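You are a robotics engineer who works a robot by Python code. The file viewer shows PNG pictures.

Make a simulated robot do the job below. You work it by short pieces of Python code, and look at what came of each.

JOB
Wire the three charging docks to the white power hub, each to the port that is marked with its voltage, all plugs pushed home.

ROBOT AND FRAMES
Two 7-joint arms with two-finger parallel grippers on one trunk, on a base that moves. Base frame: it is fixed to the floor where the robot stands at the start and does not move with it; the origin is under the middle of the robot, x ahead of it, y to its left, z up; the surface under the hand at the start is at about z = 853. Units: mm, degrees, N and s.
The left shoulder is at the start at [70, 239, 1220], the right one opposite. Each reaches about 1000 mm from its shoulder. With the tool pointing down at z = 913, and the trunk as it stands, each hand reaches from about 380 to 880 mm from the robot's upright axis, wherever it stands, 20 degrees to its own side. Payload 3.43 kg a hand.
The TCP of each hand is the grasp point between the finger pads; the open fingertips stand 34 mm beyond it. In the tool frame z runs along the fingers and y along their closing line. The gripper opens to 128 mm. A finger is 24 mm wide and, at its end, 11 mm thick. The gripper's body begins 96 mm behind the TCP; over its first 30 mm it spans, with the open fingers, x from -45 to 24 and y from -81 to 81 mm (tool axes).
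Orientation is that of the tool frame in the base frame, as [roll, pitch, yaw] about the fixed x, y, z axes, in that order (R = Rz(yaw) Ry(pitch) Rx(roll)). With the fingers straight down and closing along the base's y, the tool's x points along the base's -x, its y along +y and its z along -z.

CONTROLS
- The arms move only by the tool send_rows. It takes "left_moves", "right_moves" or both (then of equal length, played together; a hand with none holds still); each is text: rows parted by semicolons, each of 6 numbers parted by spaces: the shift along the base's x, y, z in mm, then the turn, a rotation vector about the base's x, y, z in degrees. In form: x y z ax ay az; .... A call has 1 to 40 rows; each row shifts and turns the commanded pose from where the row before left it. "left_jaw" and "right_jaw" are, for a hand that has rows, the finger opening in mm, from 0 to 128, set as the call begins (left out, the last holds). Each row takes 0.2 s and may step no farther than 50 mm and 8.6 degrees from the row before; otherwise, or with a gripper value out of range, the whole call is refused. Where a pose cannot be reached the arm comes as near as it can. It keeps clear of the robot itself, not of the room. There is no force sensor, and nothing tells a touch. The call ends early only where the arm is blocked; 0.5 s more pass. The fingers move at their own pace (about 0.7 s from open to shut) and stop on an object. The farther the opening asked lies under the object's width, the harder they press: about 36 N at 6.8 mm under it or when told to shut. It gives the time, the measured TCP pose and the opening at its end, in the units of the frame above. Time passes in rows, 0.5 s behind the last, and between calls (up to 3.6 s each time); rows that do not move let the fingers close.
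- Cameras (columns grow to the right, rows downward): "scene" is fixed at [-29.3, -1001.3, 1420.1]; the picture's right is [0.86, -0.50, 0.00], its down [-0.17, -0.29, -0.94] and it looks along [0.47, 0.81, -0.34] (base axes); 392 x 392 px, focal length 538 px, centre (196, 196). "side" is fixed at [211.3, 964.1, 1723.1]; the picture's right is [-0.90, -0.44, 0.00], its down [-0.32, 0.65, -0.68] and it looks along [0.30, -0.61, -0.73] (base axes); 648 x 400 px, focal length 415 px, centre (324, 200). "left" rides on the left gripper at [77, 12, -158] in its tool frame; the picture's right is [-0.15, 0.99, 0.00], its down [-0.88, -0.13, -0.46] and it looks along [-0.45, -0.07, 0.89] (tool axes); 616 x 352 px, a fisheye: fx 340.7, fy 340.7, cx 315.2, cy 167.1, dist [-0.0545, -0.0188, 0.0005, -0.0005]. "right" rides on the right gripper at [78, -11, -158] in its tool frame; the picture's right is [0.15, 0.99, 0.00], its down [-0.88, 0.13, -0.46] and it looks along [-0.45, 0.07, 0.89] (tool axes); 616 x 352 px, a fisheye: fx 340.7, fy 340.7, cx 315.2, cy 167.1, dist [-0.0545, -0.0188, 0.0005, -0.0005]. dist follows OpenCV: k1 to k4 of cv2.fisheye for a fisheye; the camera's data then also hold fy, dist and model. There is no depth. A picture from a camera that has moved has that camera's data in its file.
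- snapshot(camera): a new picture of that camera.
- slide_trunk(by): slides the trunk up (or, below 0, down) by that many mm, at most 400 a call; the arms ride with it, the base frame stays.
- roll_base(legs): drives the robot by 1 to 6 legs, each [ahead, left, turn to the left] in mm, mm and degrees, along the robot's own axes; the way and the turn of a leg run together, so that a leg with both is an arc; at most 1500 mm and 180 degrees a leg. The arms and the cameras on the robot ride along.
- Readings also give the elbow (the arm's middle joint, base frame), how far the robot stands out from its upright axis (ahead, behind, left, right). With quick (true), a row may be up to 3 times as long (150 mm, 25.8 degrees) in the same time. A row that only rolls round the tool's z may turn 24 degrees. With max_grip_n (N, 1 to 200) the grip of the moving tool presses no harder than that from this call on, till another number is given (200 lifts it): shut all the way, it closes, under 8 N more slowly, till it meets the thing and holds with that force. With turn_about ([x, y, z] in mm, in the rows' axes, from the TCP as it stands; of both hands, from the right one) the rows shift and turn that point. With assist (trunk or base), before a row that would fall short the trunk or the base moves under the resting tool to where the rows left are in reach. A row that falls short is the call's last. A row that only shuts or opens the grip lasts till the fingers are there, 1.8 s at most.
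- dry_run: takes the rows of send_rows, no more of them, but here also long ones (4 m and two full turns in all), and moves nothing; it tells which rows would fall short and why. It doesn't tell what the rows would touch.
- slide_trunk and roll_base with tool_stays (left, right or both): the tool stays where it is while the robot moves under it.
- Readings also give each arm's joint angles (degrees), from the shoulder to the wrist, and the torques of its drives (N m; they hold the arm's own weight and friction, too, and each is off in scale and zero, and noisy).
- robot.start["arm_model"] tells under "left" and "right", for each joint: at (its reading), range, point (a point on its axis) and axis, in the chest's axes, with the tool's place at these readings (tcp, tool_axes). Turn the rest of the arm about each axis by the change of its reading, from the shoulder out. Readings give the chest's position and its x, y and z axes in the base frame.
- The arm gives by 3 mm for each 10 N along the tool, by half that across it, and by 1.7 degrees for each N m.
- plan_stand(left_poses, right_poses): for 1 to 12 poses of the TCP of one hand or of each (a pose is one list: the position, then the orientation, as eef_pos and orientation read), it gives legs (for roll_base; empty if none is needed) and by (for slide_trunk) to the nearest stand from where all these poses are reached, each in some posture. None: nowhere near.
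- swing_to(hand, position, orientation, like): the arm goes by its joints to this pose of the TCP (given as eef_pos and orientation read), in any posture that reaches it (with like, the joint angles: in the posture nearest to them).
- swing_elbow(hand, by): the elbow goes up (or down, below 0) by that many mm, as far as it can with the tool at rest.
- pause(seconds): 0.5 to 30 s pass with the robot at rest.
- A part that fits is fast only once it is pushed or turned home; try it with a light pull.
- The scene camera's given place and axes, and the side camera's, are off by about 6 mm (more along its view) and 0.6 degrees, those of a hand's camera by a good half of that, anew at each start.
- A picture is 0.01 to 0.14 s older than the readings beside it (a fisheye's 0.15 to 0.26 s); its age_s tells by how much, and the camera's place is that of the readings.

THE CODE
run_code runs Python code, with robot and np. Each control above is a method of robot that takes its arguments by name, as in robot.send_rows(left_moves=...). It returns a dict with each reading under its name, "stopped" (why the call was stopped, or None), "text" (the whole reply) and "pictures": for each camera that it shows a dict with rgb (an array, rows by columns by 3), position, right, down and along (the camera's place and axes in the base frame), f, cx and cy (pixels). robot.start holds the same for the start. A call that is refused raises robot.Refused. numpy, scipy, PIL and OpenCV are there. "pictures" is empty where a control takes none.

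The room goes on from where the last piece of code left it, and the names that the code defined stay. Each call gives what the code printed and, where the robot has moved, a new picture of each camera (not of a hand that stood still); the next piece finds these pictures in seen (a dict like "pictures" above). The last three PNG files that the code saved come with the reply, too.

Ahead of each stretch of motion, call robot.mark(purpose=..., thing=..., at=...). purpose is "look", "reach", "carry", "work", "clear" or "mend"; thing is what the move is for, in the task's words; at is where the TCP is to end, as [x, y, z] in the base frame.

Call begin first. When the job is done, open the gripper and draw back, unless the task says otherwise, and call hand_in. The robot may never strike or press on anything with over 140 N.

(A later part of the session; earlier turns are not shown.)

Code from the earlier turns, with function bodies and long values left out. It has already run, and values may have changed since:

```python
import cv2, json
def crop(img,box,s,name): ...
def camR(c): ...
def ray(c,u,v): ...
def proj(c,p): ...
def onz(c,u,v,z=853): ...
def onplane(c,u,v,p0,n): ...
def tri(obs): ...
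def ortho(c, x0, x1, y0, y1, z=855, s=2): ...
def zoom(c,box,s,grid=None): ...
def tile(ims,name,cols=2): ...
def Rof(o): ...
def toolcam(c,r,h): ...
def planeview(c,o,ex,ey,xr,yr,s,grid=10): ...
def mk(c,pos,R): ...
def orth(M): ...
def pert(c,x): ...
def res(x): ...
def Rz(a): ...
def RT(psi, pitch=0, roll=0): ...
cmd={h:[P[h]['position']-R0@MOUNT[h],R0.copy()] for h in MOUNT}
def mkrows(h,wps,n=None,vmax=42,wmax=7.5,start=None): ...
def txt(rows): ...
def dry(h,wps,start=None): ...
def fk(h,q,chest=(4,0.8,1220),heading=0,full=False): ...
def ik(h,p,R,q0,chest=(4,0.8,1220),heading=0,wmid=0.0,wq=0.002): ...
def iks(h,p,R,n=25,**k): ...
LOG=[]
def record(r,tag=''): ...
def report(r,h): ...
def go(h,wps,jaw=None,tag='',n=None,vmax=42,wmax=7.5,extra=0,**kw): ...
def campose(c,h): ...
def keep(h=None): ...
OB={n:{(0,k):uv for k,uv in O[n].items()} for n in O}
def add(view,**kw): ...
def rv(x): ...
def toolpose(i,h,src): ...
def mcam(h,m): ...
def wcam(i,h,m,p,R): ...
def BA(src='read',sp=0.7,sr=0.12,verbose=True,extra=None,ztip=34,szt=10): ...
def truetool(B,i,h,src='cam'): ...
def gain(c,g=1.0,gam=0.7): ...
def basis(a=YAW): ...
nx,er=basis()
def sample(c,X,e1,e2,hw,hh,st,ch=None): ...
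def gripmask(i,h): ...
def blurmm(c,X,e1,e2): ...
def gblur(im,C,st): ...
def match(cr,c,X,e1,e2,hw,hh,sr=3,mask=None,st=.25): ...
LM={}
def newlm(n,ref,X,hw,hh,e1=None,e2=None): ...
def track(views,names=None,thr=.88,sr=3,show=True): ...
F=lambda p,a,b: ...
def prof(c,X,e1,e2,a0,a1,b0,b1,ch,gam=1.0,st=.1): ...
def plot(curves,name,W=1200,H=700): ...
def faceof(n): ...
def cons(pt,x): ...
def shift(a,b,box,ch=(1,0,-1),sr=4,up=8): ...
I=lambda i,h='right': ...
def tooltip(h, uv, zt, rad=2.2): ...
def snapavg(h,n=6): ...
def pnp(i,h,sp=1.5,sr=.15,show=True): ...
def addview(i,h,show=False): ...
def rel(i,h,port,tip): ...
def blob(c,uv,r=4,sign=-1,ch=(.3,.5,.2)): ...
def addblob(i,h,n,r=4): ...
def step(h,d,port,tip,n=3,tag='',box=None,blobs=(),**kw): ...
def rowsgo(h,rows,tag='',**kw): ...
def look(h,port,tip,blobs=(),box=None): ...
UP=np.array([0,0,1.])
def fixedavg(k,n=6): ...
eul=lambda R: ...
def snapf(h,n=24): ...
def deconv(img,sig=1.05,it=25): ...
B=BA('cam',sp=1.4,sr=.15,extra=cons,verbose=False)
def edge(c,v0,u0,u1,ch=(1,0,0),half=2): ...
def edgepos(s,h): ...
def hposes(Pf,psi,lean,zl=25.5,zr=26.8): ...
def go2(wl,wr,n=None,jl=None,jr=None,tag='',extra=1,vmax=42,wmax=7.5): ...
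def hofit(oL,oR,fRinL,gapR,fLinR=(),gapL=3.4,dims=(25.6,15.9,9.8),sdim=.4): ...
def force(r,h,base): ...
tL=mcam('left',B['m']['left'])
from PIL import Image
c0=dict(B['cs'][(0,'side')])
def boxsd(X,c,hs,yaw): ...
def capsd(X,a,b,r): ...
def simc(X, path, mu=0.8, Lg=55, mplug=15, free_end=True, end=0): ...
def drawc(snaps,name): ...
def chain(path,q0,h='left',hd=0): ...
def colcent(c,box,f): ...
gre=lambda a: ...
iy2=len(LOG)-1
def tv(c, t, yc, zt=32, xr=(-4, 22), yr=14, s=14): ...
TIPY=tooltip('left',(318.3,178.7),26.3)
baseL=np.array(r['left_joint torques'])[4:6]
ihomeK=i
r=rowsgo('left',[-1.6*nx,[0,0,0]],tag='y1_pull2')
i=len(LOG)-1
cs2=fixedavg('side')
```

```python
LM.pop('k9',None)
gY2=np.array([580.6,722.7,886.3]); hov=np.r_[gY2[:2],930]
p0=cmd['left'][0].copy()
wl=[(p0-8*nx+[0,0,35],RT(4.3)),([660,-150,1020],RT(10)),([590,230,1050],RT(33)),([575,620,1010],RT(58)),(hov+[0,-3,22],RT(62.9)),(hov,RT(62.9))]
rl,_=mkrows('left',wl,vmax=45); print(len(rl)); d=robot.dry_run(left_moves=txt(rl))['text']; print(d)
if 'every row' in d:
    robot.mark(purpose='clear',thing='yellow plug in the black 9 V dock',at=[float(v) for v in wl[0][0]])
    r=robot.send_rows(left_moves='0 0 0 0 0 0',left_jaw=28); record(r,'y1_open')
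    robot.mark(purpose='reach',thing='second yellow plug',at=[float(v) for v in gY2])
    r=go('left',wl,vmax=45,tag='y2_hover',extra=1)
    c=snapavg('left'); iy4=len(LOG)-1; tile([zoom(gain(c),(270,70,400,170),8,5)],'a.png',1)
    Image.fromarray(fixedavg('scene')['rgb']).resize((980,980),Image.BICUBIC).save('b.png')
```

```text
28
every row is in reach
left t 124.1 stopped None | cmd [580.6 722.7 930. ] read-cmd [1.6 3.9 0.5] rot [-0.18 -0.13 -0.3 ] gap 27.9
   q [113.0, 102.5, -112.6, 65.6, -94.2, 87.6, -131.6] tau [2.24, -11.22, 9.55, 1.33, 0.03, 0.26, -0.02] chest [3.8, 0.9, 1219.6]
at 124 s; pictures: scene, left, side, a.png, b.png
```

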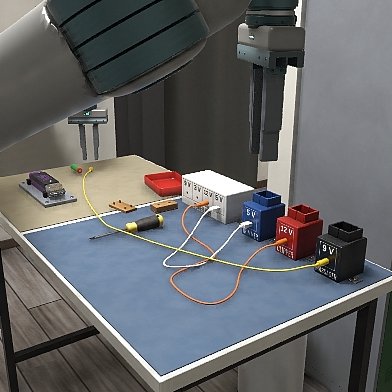

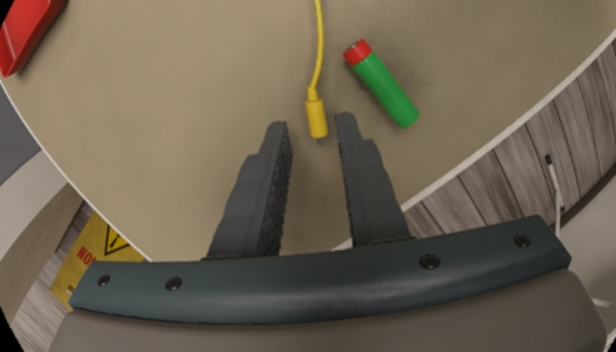

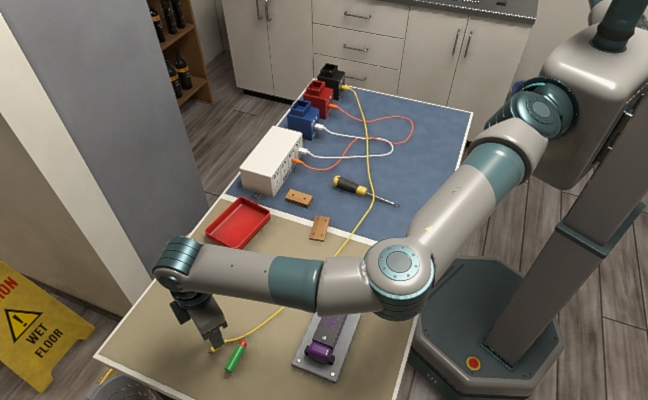

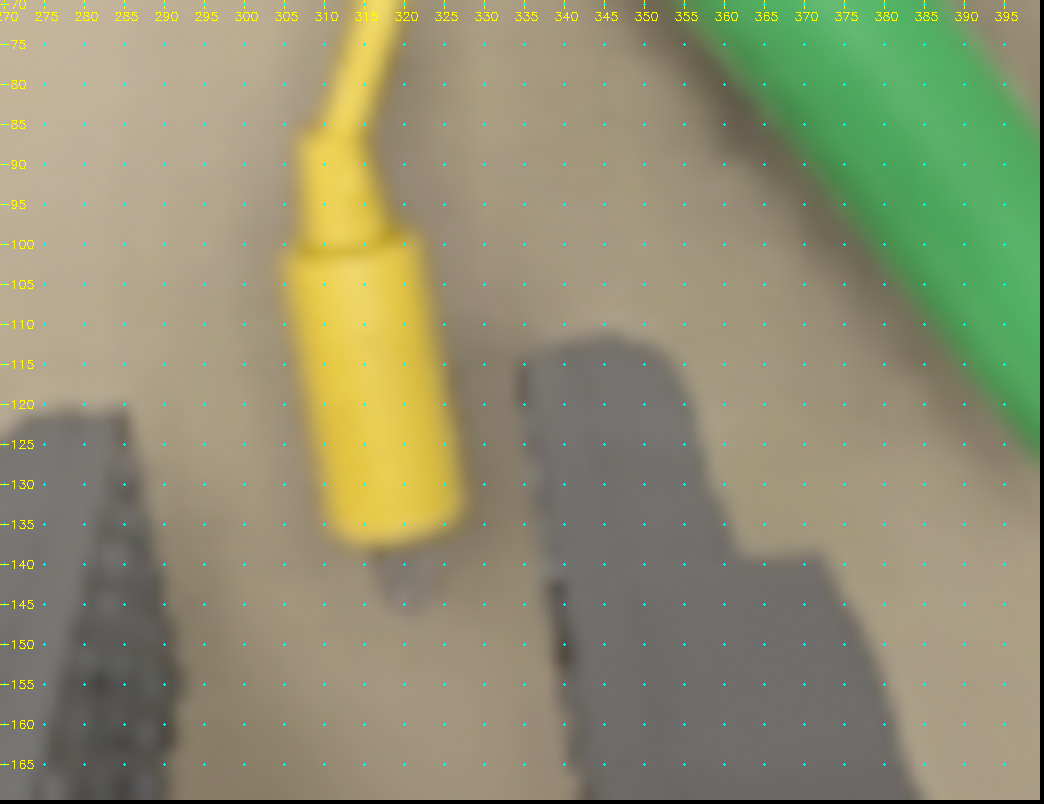

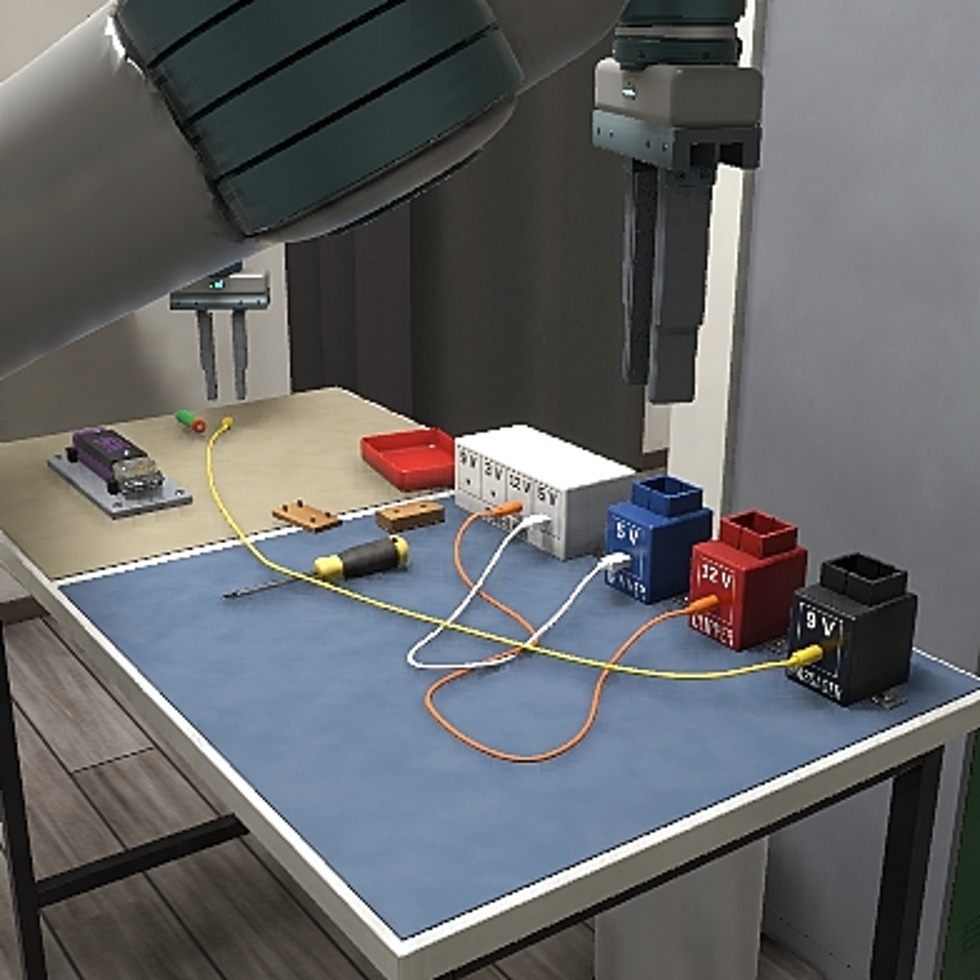

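```python
for zt in [69,70.5]:
    a=onz(tL,313.3,101.8,zt-6); b=onz(tL,319.3,137.7,zt-6); print(zt,a,b,np.linalg.norm(a-b),np.degrees(np.arctan2(b[1]-a[1],a[0]-b[0])))
for uv in [(343,52),(352,66),(370,90),(399,124)]: print(uv,onz(tL,*uv,67))
print('finger outer', onz(tL,356,125,26), onz(tL,372,139,0), onz(tL,361,139,0))
```

```text
69 [11.   1.7 63. ] [-15.44   2.1   63.  ] 26.439502983684562 0.862163236101708
70.5 [10.57  1.63 64.5 ] [-16.05   2.03  64.5 ] 26.61968195475509 0.862163236101704
(343, 52) [41.66 25.8  67.  ]
(352, 66) [31.4  30.58 67.  ]
(370, 90) [13.27 40.98 67.  ]
(399, 124) [-14.04  59.85  67.  ]
finger outer [ 4.53 25.79 26.  ] [ 5.85 31.26  0.  ] [ 6.58 25.69  0.  ]
at 124 s; pictures: none, as the robot has not moved
```

```python
pl,Rl=cmd['left']; g=pl+Rl@np.array([2.2,1.6,0]); g[2]=886.5
r=go('left',[(g+[0,0,22],RT(63.6)),(g,RT(63.6))],tag='y2_down',n=3,extra=1)
c=snapavg('left'); iy5=len(LOG)-1; tile([zoom(gain(LOG[57]['pics']['left']),(270,95,380,205),7,5),zoom(gain(c),(270,95,380,205),7,5)],'a.png',2)
```

```text
left t 125.3 stopped None | cmd [578.17 721.47 886.5 ] read-cmd [ 1.13  4.23 -0.2 ] rot [-0.13 -0.04 -0.2 ] gap 27.8
   q [114.3, 102.3, -121.4, 64.7, -91.2, 80.9, -131.0] tau [1.82, -11.0, 8.56, 0.75, 0.0, 0.4, -0.07] chest [4.2, 2.1, 1221.1]
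at 125 s; pictures: scene, left, side, a.png
```

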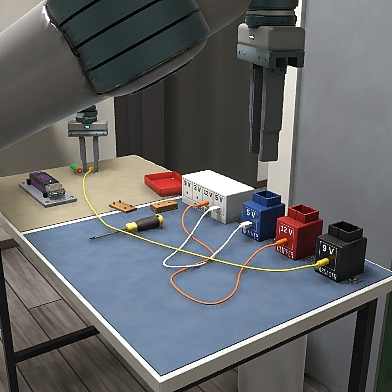

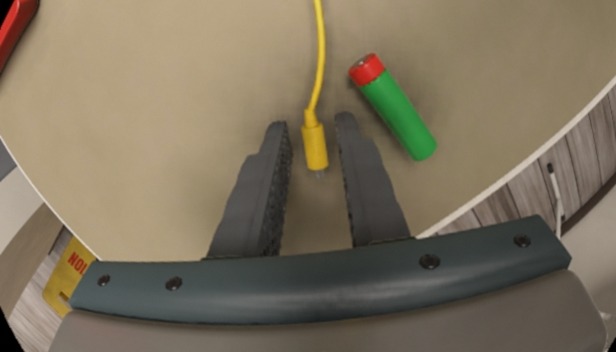

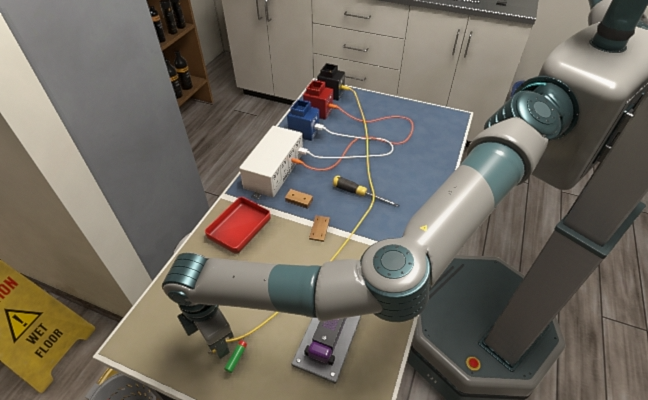

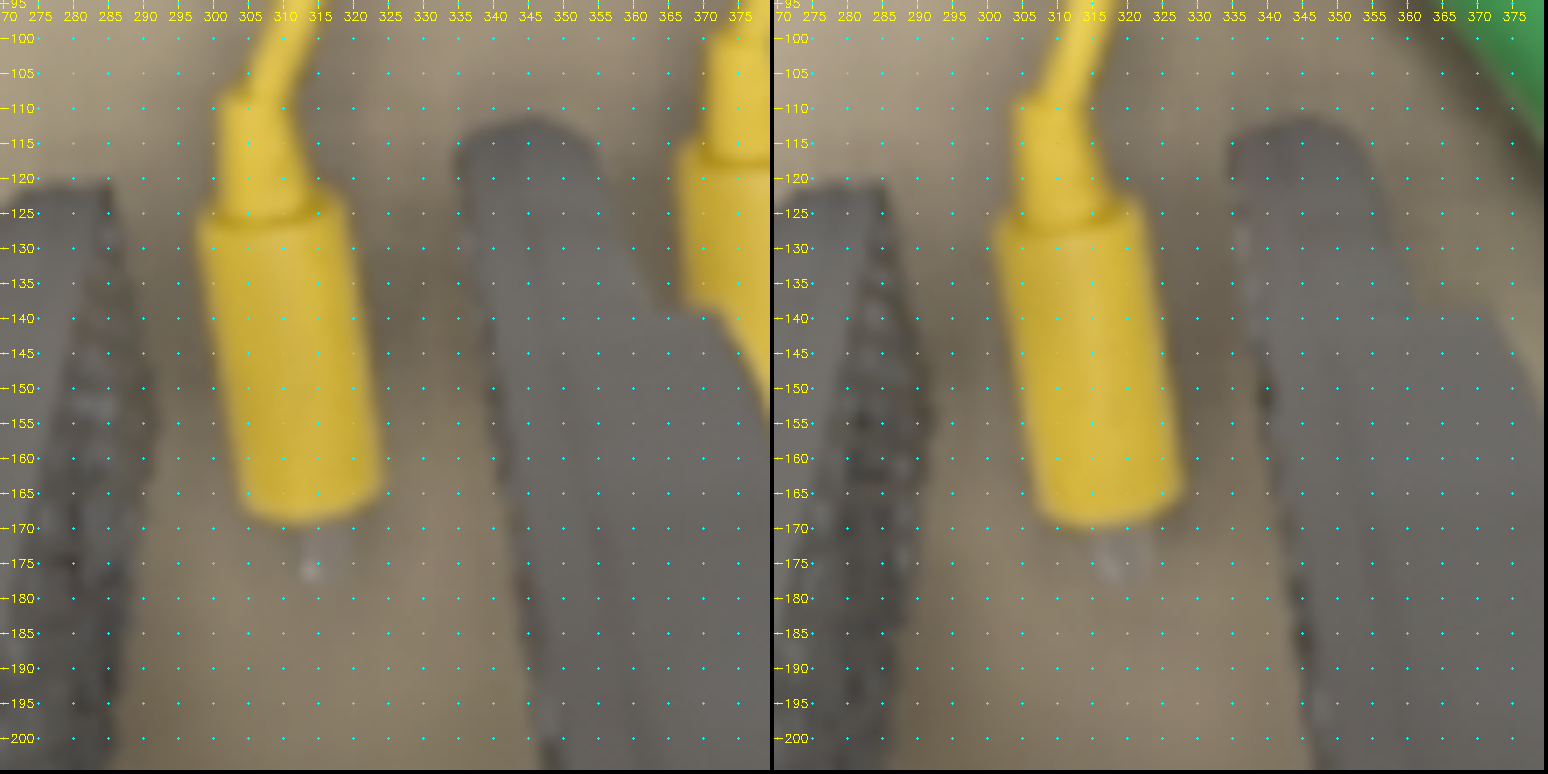

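```python
r=rowsgo('left',[[0,0,0]],tag='y2_grip',left_jaw=0)
c=snapavg('left',12); iy6=len(LOG)-1; tile([zoom(gain(LOG[iy2]['pics']['left']),(285,100,345,195),9,5),zoom(gain(c),(285,100,345,195),9,5)],'a.png',2)
print(shift(LOG[iy2]['pics']['left']['rgb'],c['rgb'],(306,160,320,180),ch=(1,1,-1),sr=4),shift(LOG[iy2]['pics']['left']['rgb'],c['rgb'],(303,118,318,132),ch=(1,1,-1),sr=4))
cs2=fixedavg('side'); Image.fromarray(ortho(cs2,230,860,-400,900,z=857,s=1.2)).save('b.png')
```

```text
left t 125.9 stopped None | cmd [578.17 721.47 886.5 ] read-cmd [0.83 4.33 0.  ] rot [ 0.   0.  -0.3] gap 10.8
   q [114.3, 102.2, -121.5, 64.6, -91.1, 80.9, -131.1] tau [2.05, -11.89, 8.41, 0.15, -0.01, 0.22, -0.04] chest [4.0, 1.8, 1221.1]
(np.float64(0.0), np.float64(0.5), 0.997) (np.float64(-0.125), np.float64(1.5), 0.989)
at 126 s; pictures: scene, left, side, a.png, b.png
```

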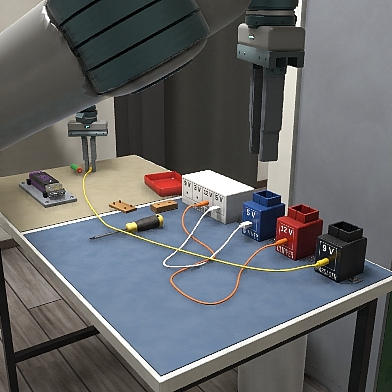

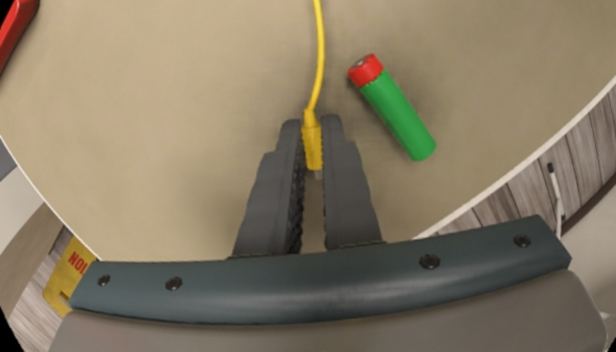

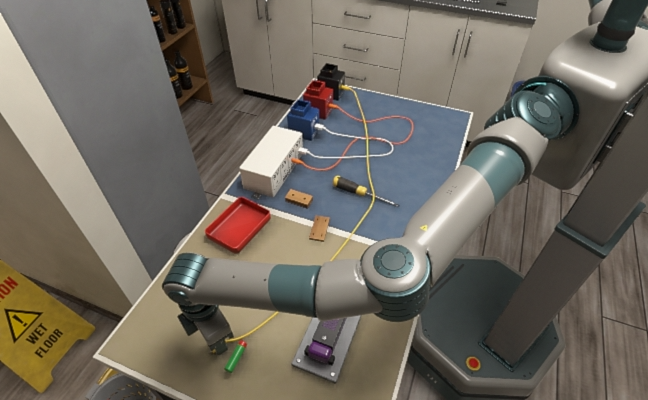

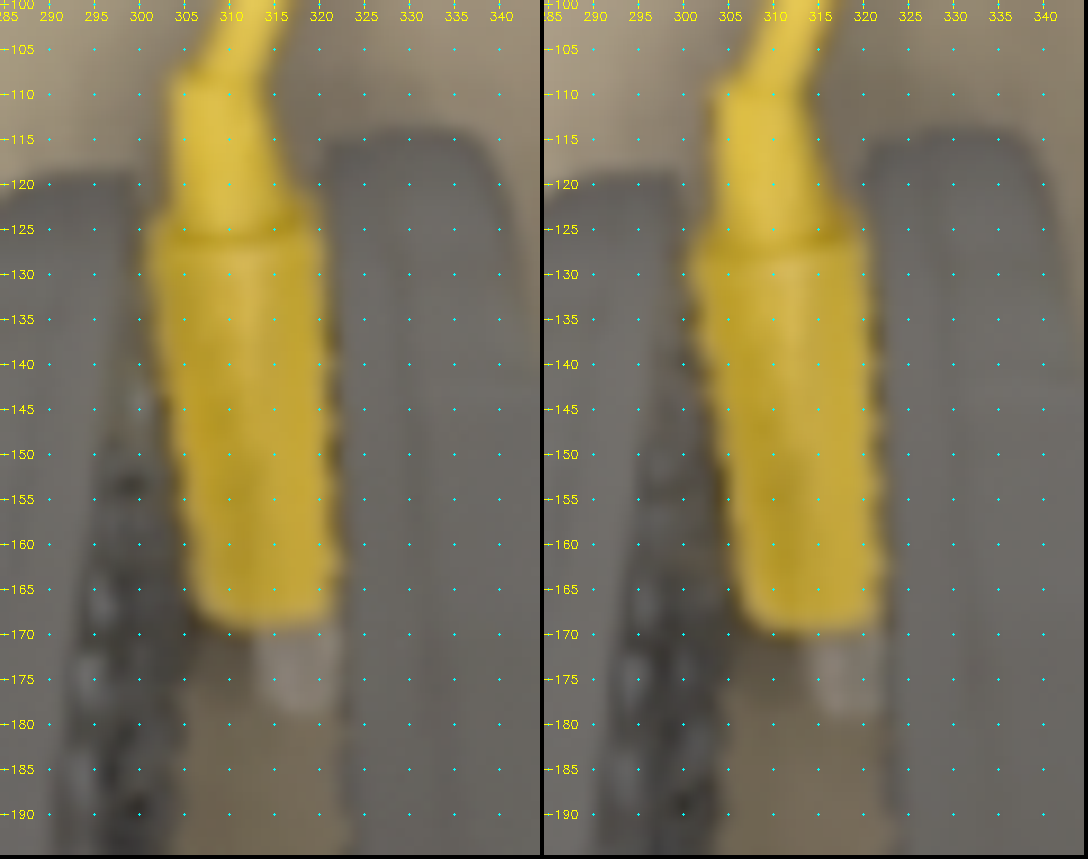

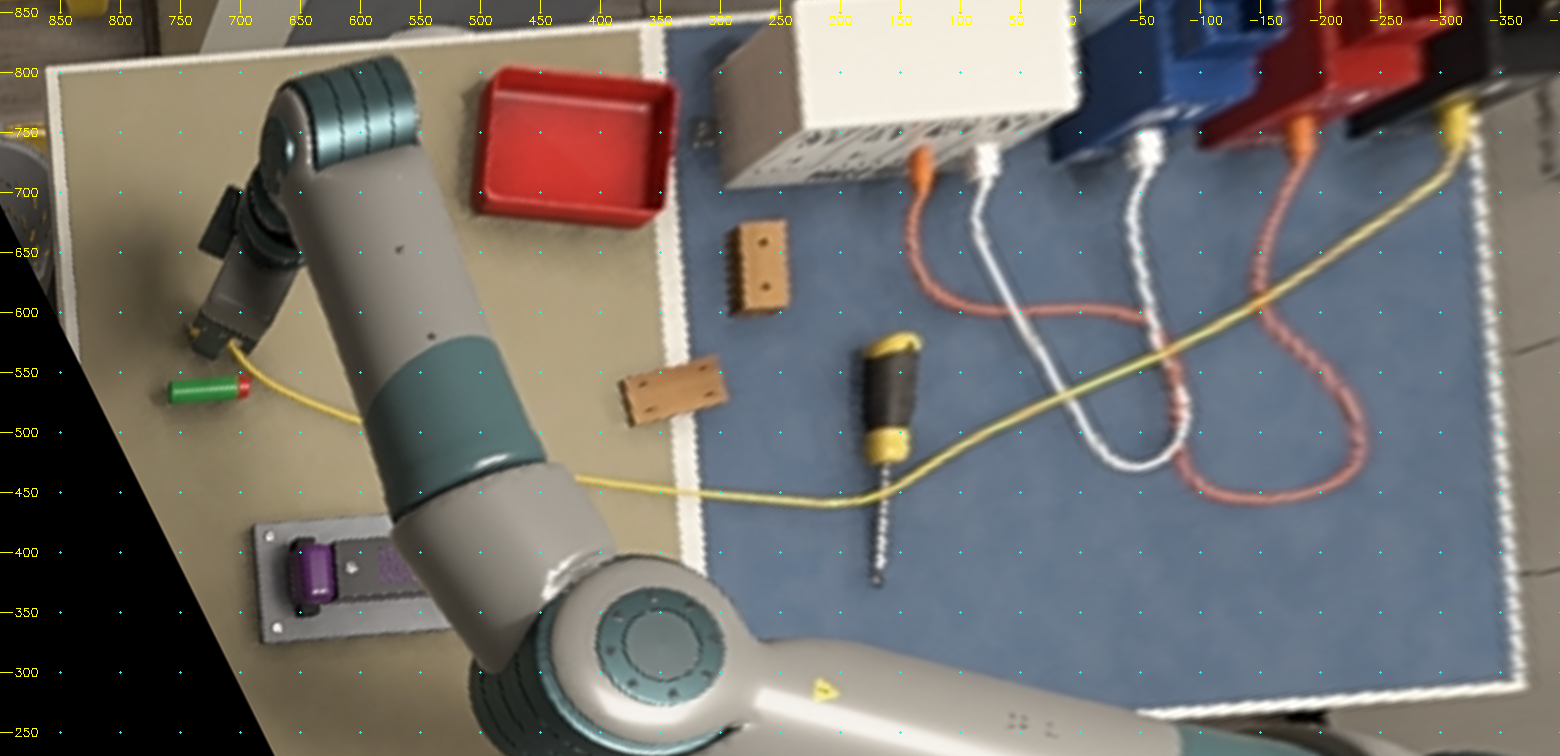

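```python
TIPY2=tooltip('left',(318.5,179.1),27.0); print(TIPY2)
Rg=RT(4.3); pre=B['pt']['h9']-8*nx-Rg@TIPY2-np.array([1,2.5,0.7]); print(pre)
wl=[([581,718,930],RT(62)),([570,665,1015],RT(52)),([562,535,1110],RT(35)),([595,400,1120],RT(18)),([642,290,1030],RT(6)),(pre-12*nx+[0,0,25],Rg),(pre,Rg)]
rl,_=mkrows('left',wl,vmax=34); print(len(rl)); d=robot.dry_run(left_moves=txt(rl))['text']; print(d)
if 'every row' in d:
    robot.mark(purpose='carry',thing='second yellow plug to the hub 9 V port',at=[float(v) for v in pre])
    r=go('left',wl,vmax=34,tag='y2_pre',extra=1)
    c=snapavg('left',12); iy7=len(LOG)-1; tile([zoom(c,(270,110,370,260),7,10)],'a.png',1)
    Image.fromarray(fixedavg('scene')['rgb']).resize((980,980),Image.BICUBIC).save('b.png')
```

```text
[-26.91  -0.32  27.  ]
[669.63 263.09 920.33]
23
every row is in reach
left t 131.9 stopped None | cmd [669.63 263.09 920.33] read-cmd [-1.13  2.21  3.27] rot [-0.5  -0.04  0.1 ] gap 10.8
   q [70.9, 73.8, -75.1, 105.9, -96.0, 87.5, -122.4] tau [15.87, 7.0, 10.36, 1.56, -0.01, 0.07, 0.01] chest [3.2, -0.8, 1216.6]
at 132 s; pictures: scene, left, side, a.png, b.png
```

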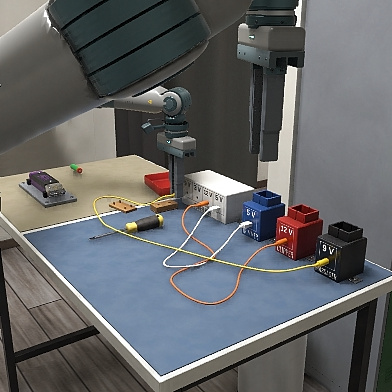

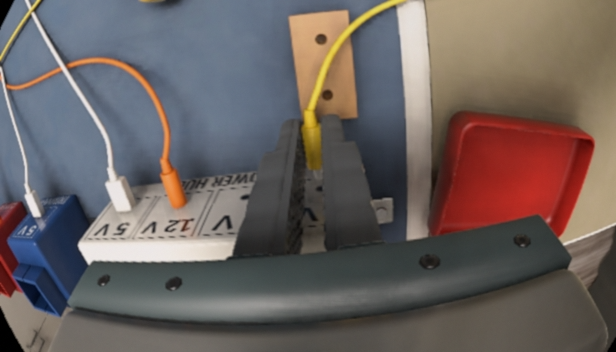

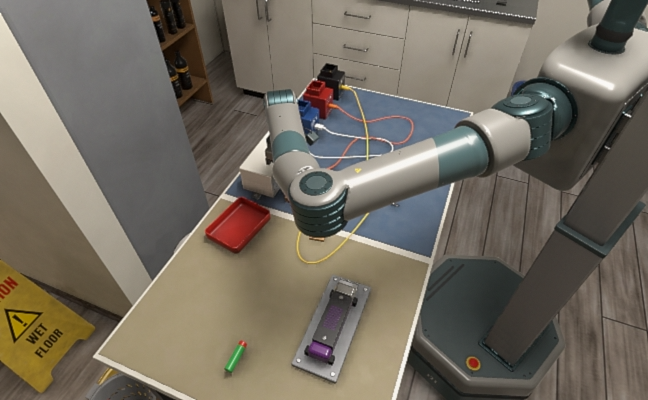

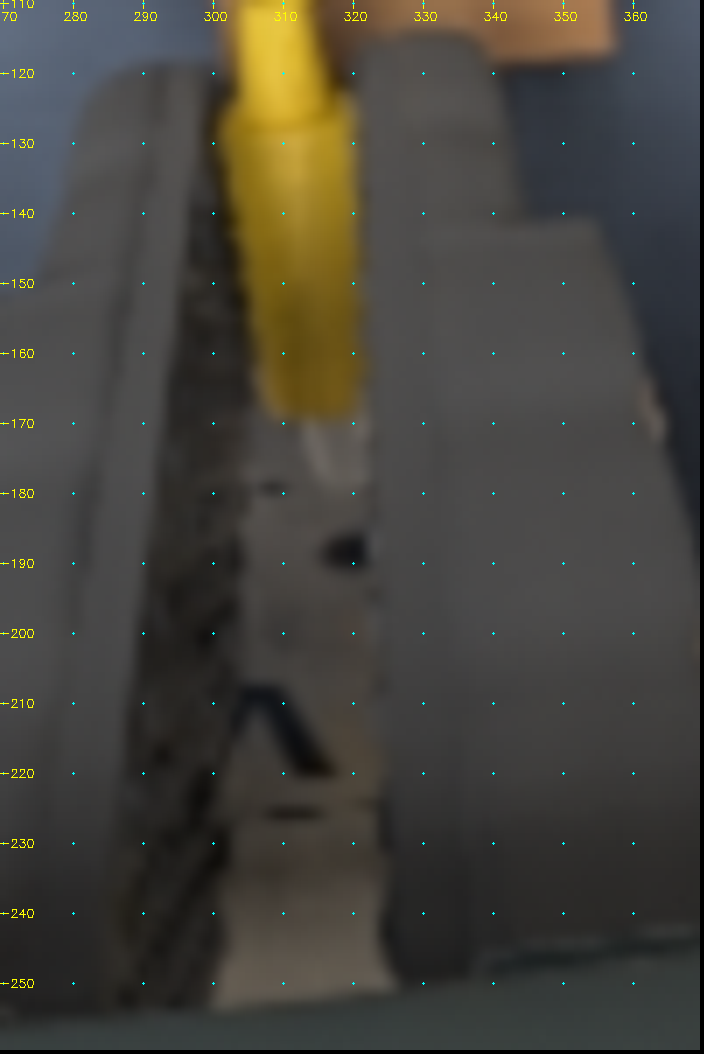

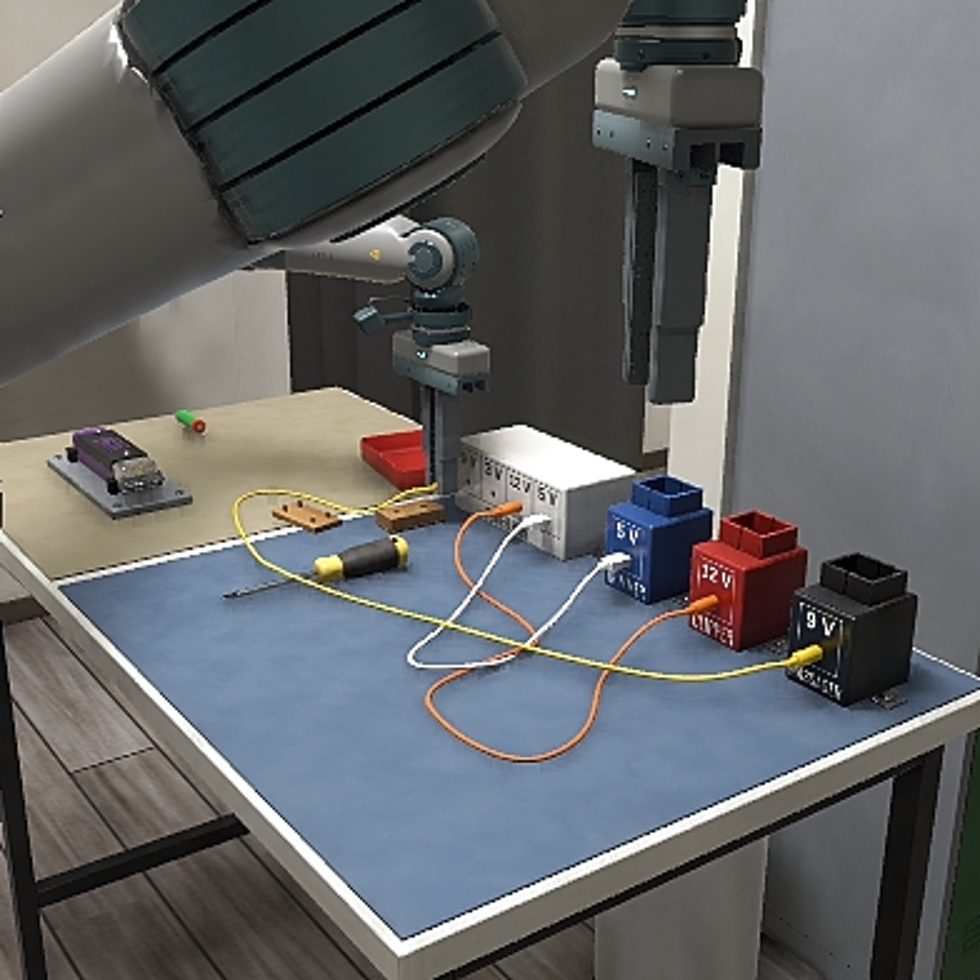

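```python
addview(iy7,'left',show=True)
for b in ['w1','w2']: addblob(iy7,'left',b,6)
pnp(iy7,'left')
d=rel(iy7,'left','h9',TIPY2)
v=(iy7,'left')
for n in OB:
    if v in OB[n] and n in B['pt']: print(n,np.round(OB[n][v],1),(np.array(OB[n][v])-proj(B['cs'][v],B['pt'][n])).round(2))
print(proj(B['cs'][v],B['pt']['h3']))
tile([zoom(gain(c,1.8),(300,160,335,200),16,5),zoom(gain(c,1.3),(230,180,265,220),16,5)],'a.png',2)
```

```text
b_V [(72, 'l', 0.92, [0.0, 0.1])]
h_5 [(72, 'l', 0.94, [0.0, -0.0])]
h_V5 [(72, 'l', 0.97, [-0.1, -0.1])]
pnp (72, 'left') 3 d [ 1.39  0.55  0.68 -0.04 -0.01  0.05] +- [0.76 0.76 0.93 0.13 0.15 0.12] rms px 0.06584852227979769
w1 [319.02  39.66] [321.1  37.7]
w2 [325.35  95.08] [326.7  93.9]
pnp (72, 'left') 5 d [ 2.49 -0.54 -0.6  -0.1  -0.03 -0.02] +- [0.22 0.25 0.48 0.14 0.15 0.07] rms px 0.22477528944853936
port - tip: ahead 8.81 right -0.45 up -2.15  tool rot err [-0.41 -0.01  0.06] true-cmd [0.23 2.16 2.86] port px [321.06 187.66]
w1 [321.1  37.7] [ 0.39 -0.27]
w2 [326.7  93.9] [-0.37  0.1 ]
b_V [ 23.2 229.1] [ 0.24 -0.07]
h_5 [120.9 227.1] [-0.22  0.1 ]
h_V5 [104.1 227.8] [0.1  0.03]
[245.13 196.31]
at 132 s; pictures: a.png
```

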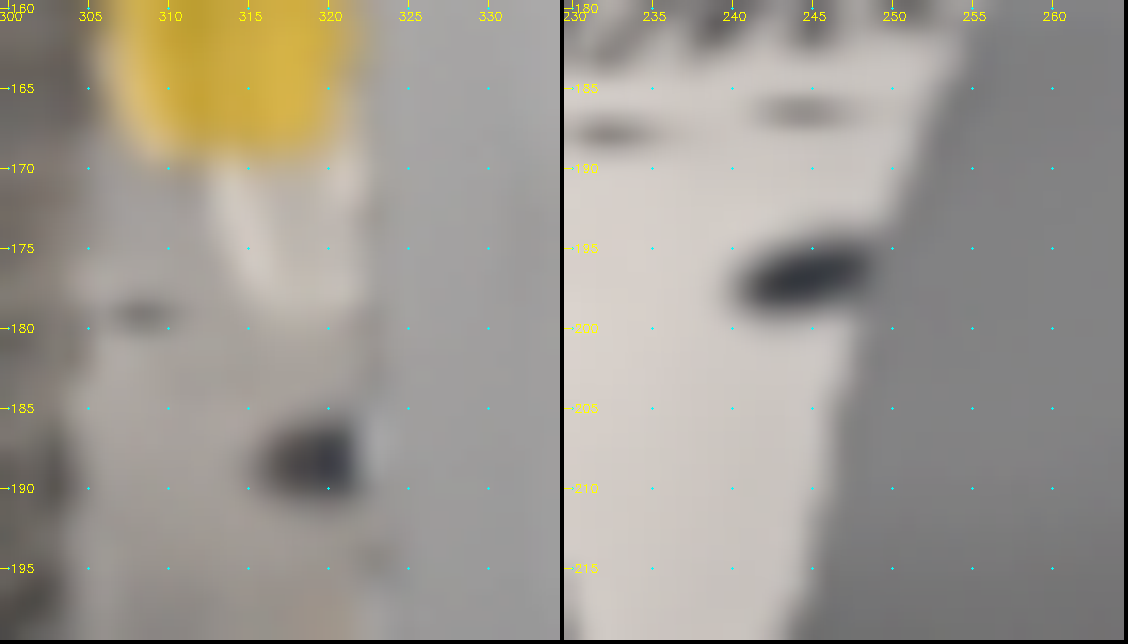

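```python
OB['h3'][v]=(244.6,196.9); OB['h9'][v]=(320.2,188.2)
pnp(iy7,'left'); rel(iy7,'left','h9',TIPY2)
sv={b:OB[b].pop(v) for b in ['w1','w2']}
pnp(iy7,'left'); rel(iy7,'left','h9',TIPY2)
for b in sv: OB[b][v]=sv[b]
# scene-camera check of the fingertip height
cc2=fixedavg('scene',16)
p_,R_=truetool(B,iy7,'left')
a=zoom(cc2,(160,180,200,210),24,5)
for q in [(12,-5.4,32),(12,-16,31),(-12,-16,31),(9.5,0,26.3),(19,0,26.3)]:
    u=proj(cc2,p_+R_@np.array(q)); cv2.circle(a,(int((u[0]-160+.5)*24),int((u[1]-180+.5)*24)),3,(255,0,0),-1)
Image.fromarray(a).save('a.png')
```

```text
pnp (72, 'left') 7 d [ 2.39 -0.23 -0.91 -0.23 -0.06 -0.04] +- [0.25 0.17 0.46 0.14 0.16 0.08] rms px 0.2986763866764801
port - tip: ahead 8.87 right -0.20 up -1.86  tool rot err [-0.54 -0.03  0.04] true-cmd [0.14 2.47 2.56] port px [320.69 188.03]
pnp (72, 'left') 5 d [ 1.71  0.03  0.1  -0.08  0.01  0.06] +- [0.32 0.18 0.49 0.12 0.15 0.09] rms px 0.09552172649709208
port - tip: ahead 9.56 right 0.22 up -2.84  tool rot err [-0.4   0.04  0.13] true-cmd [-0.55  2.73  3.57] port px [320.15 188.25]
at 132 s; pictures: a.png
```

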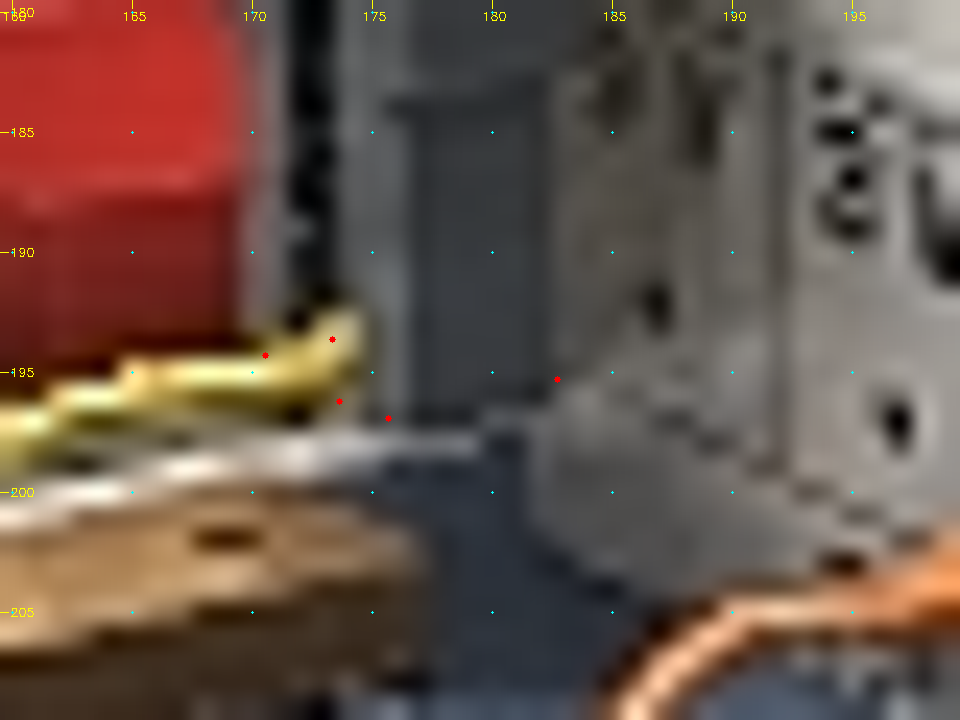

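```python
robot.mark(purpose='work',thing='second yellow plug into the hub 9 V port',at=[float(x) for x in cmd['left'][0]+18*nx-2.4*UP])
r=rowsgo('left',[6*nx-2.4*UP,[0,0,0]],tag='y2_pre2')
baseL=np.array(r['left_joint torques'])[4:6]
d=look('left','h9',TIPY2,box=(290,140,335,235)); i=len(LOG)-1; c=LOG[i]['pics']['left']
print(proj(B['cs'][(i,'left')],B['pt']['h3']))
tile([zoom(gain(c,1.8),(300,160,335,200),16,5),zoom(gain(c,1.3),(228,170,263,210),16,5)],'b.png',2)
```

```text
left t 132.5 stopped None | cmd [675.61 263.54 917.93] read-cmd [-0.51  3.06  0.57] rot [-0.5  -0.04  0.1 ] gap 10.5
   q [70.7, 73.2, -75.2, 104.3, -96.1, 87.3, -123.4] tau [16.13, 6.96, 10.26, 1.46, -0.04, 0.08, -0.05] chest [3.5, -0.8, 1216.6]
pnp (73, 'left') 3 d [ 0.59  0.6   0.92 -0.06 -0.01  0.02] +- [0.72 0.81 0.95 0.13 0.15 0.11] rms px 0.10945344347871613
port - tip: ahead 4.08 right 1.19 up 0.39  tool rot err [-0.47  0.05  0.1 ] true-cmd [-1.14  3.7   2.75] port px [317.47 183.58]
[240.29 192.41]
at 133 s; pictures: scene, left, side, a.png, b.png
```

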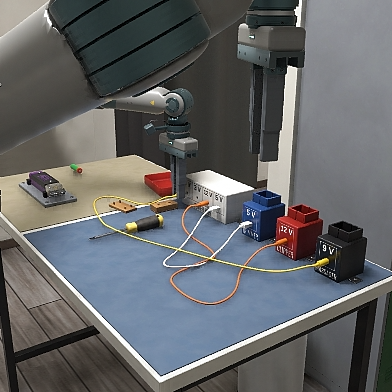

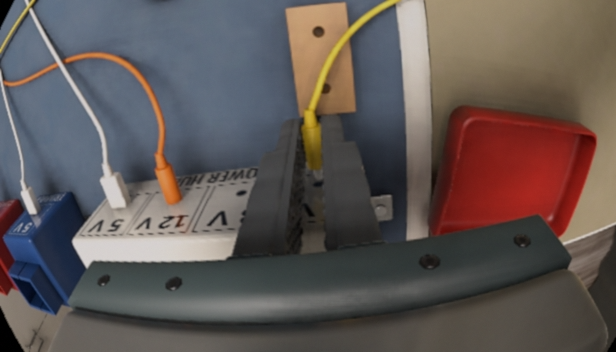

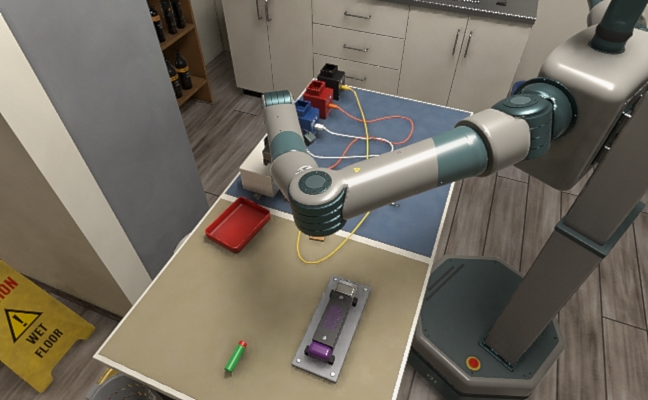

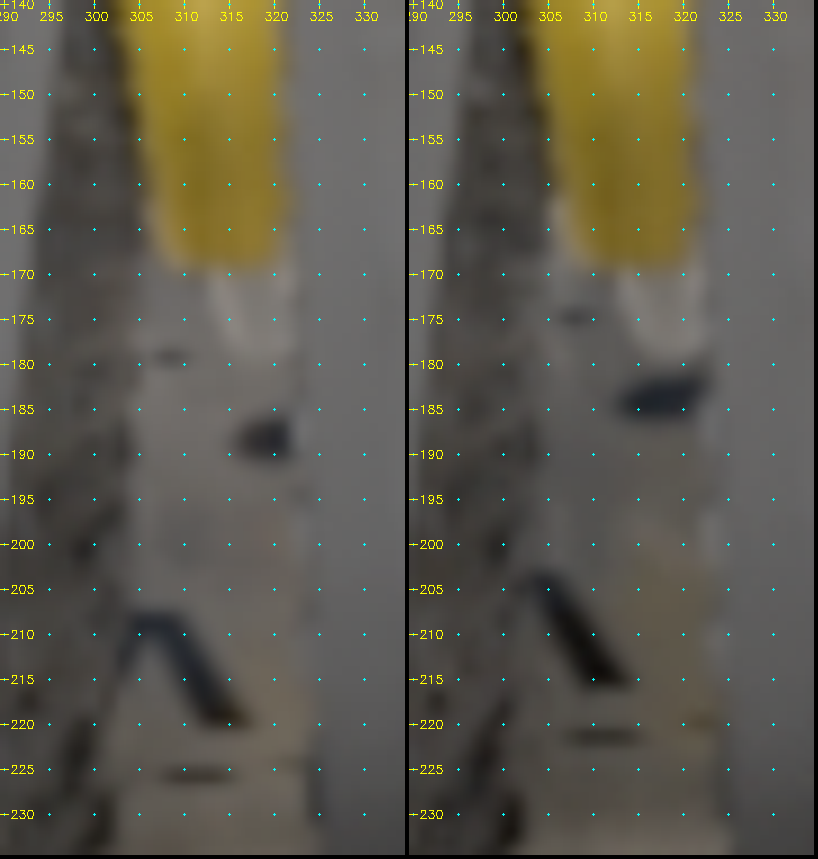

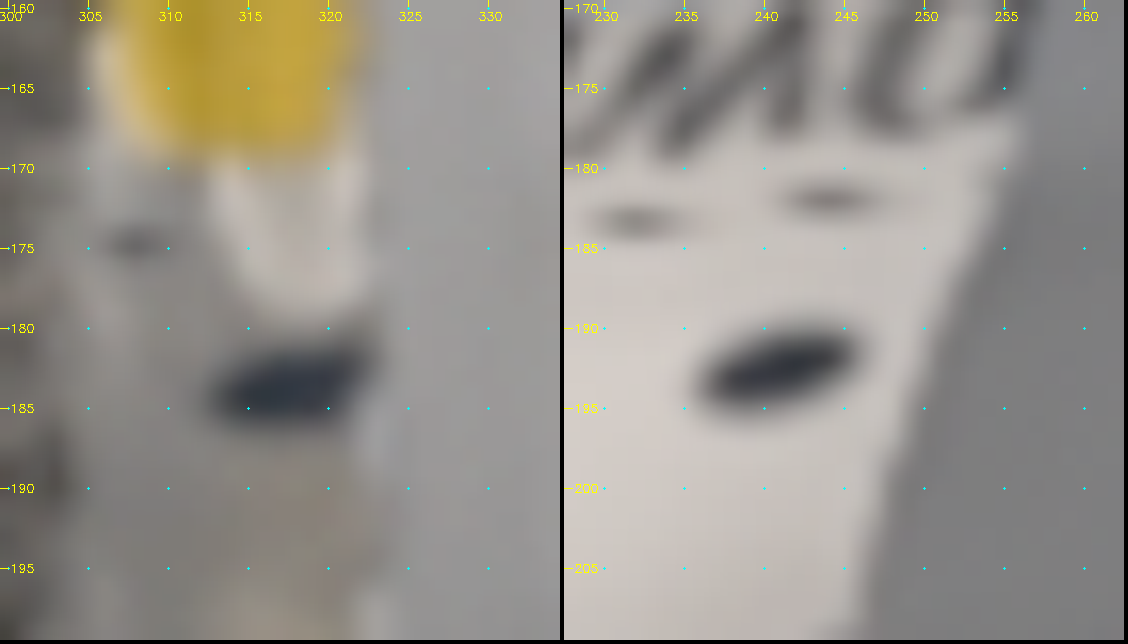

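```python
v=(i,'left'); OB['h3'][v]=(240.8,192.5); OB['h9'][v]=(317.5,183.7)
pnp(i,'left'); d=rel(i,'left','h9',TIPY2)
lat=float(np.clip(d@er,0,1.3)); up=float(np.clip(d[2]*.5,-.5,.5)); gap=float(d@nx); print(lat,up,gap)
r=rowsgo('left',[1.5*nx+lat*er+up*UP,(gap-1.5+.5)*nx,3.5*nx,[0,0,0]],tag='y2_in1')
print('force',force(r,'left',baseL))
d=look('left','h9',TIPY2,blobs=('h3',),box=(290,140,335,235))
```

```text
pnp (73, 'left') 5 d [ 0.52  0.47  0.93 -0.05  0.    0.05] +- [0.32 0.21 0.5  0.12 0.15 0.08] rms px 0.1573139988702107
port - tip: ahead 4.17 right 1.08 up 0.38  tool rot err [-0.46  0.07  0.13] true-cmd [-1.21  3.57  2.76] port px [317.65 183.68]
1.083451650229109 0.19111162043913055 4.17365961920388
left t 133.5 stopped None | cmd [683.84 263.07 918.12] read-cmd [-2.84  2.83  3.08] rot [-0.22  0.28  0.1 ] gap 10.5
   q [71.0, 72.3, -75.0, 102.7, -96.0, 88.0, -124.4] tau [17.82, 6.74, 10.4, -0.79, -1.55, -0.47, -0.06] chest [4.0, -0.8, 1216.5]
force 6.110444795692751
pnp (74, 'left') 3 d [ 0.91  1.17  0.65 -0.14 -0.01  0.13] +- [0.8  0.85 1.08 0.17 0.15 0.14] rms px 0.12617644903003766
h3 [238.98 184.08] [240.4 184. ]
pnp (74, 'left') 4 d [ 1.54  0.02 -0.49 -0.2   0.01  0.14] +- [0.49 0.33 0.8  0.19 0.15 0.12] rms px 0.19481319270886704
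port - tip: ahead -1.53 right 0.00 up -0.73  tool rot err [-0.36  0.42  0.09] true-cmd [-3.51  3.36  3.85] port px [318.14 174.64]
at 134 s; pictures: scene, left, side, a.png
```

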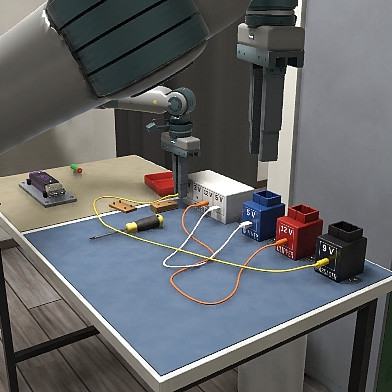

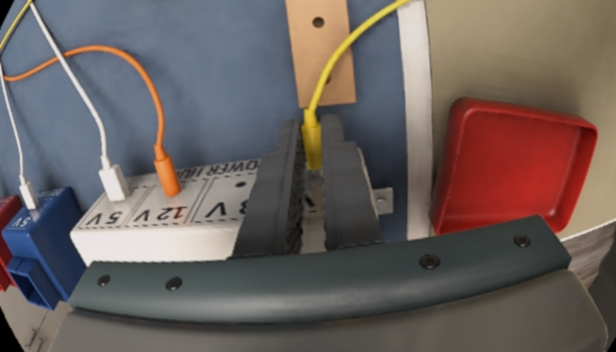

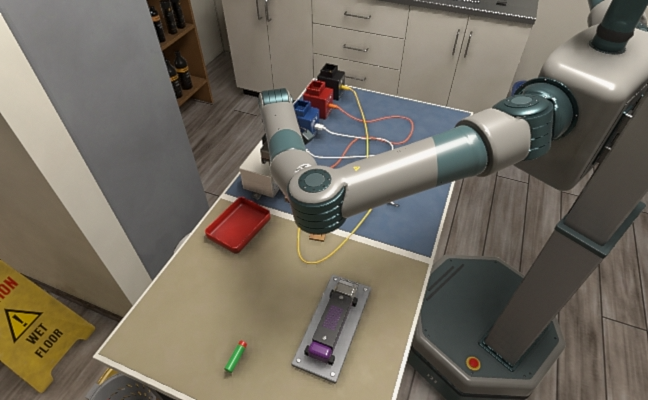

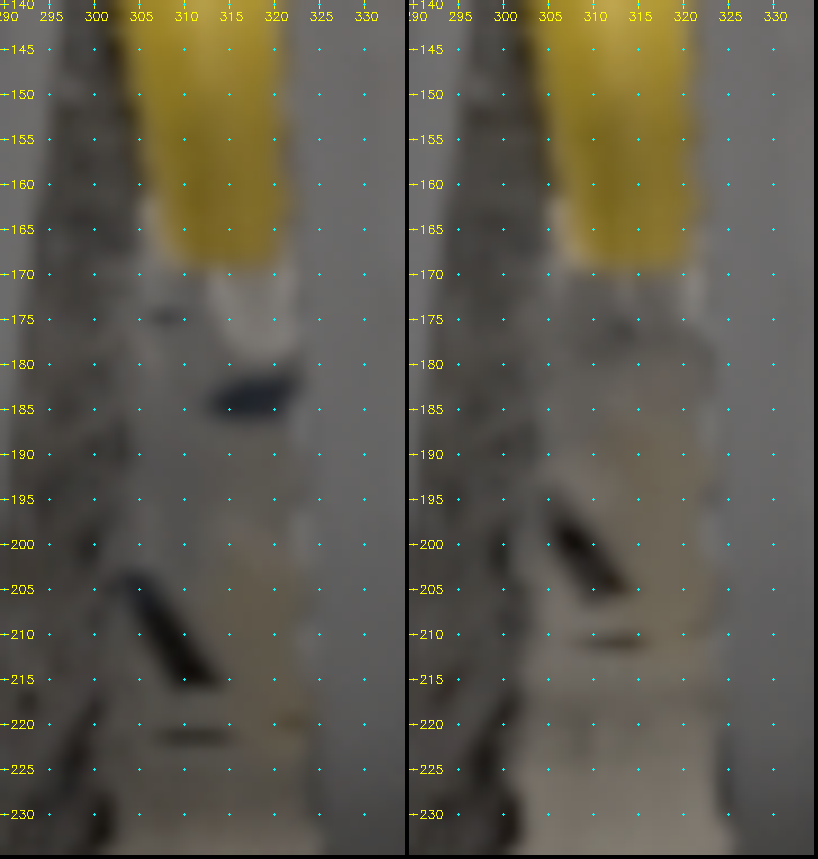

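```python
r=rowsgo('left',[4.5*nx-.4*UP,4.5*nx-.3*UP,3*nx,2.5*nx,[0,0,0]],tag='y2_in2')
print('force',force(r,'left',baseL))
d=look('left','h9',TIPY2,blobs=('h3',),box=(290,140,335,235)); ihomeH=len(LOG)-1
```

```text
left t 134.7 stopped None | cmd [698.3  264.16 917.42] read-cmd [-9.3   2.44  3.78] rot [-0.23  1.79 -0.2 ] gap 10.5
   q [71.3, 70.7, -75.0, 99.2, -95.0, 89.4, -126.5] tau [22.81, 5.89, 13.99, -5.54, -5.84, -4.08, -0.09] chest [-0.1, -1.2, 1216.9]
force 27.139234412556732
pnp (75, 'left') 3 d [ 1.98 -0.95 -1.04  0.01  0.    0.03] +- [0.4  0.34 0.68 0.14 0.15 0.11] rms px 0.2148465070549182
h3 [238.54 174.63] [238.  174.9]
pnp (75, 'left') 3 d [ 1.56 -0.31 -0.48 -0.01  0.    0.05] +- [0.39 0.32 0.65 0.14 0.15 0.12] rms px 0.18023693409506716
port - tip: ahead -8.79 right -0.41 up -0.04  tool rot err [-0.1   1.78 -0.13] true-cmd [-10.05   2.39   4.47] port px [317.12 164.46]
at 135 s; pictures: scene, left, side, a.png
```

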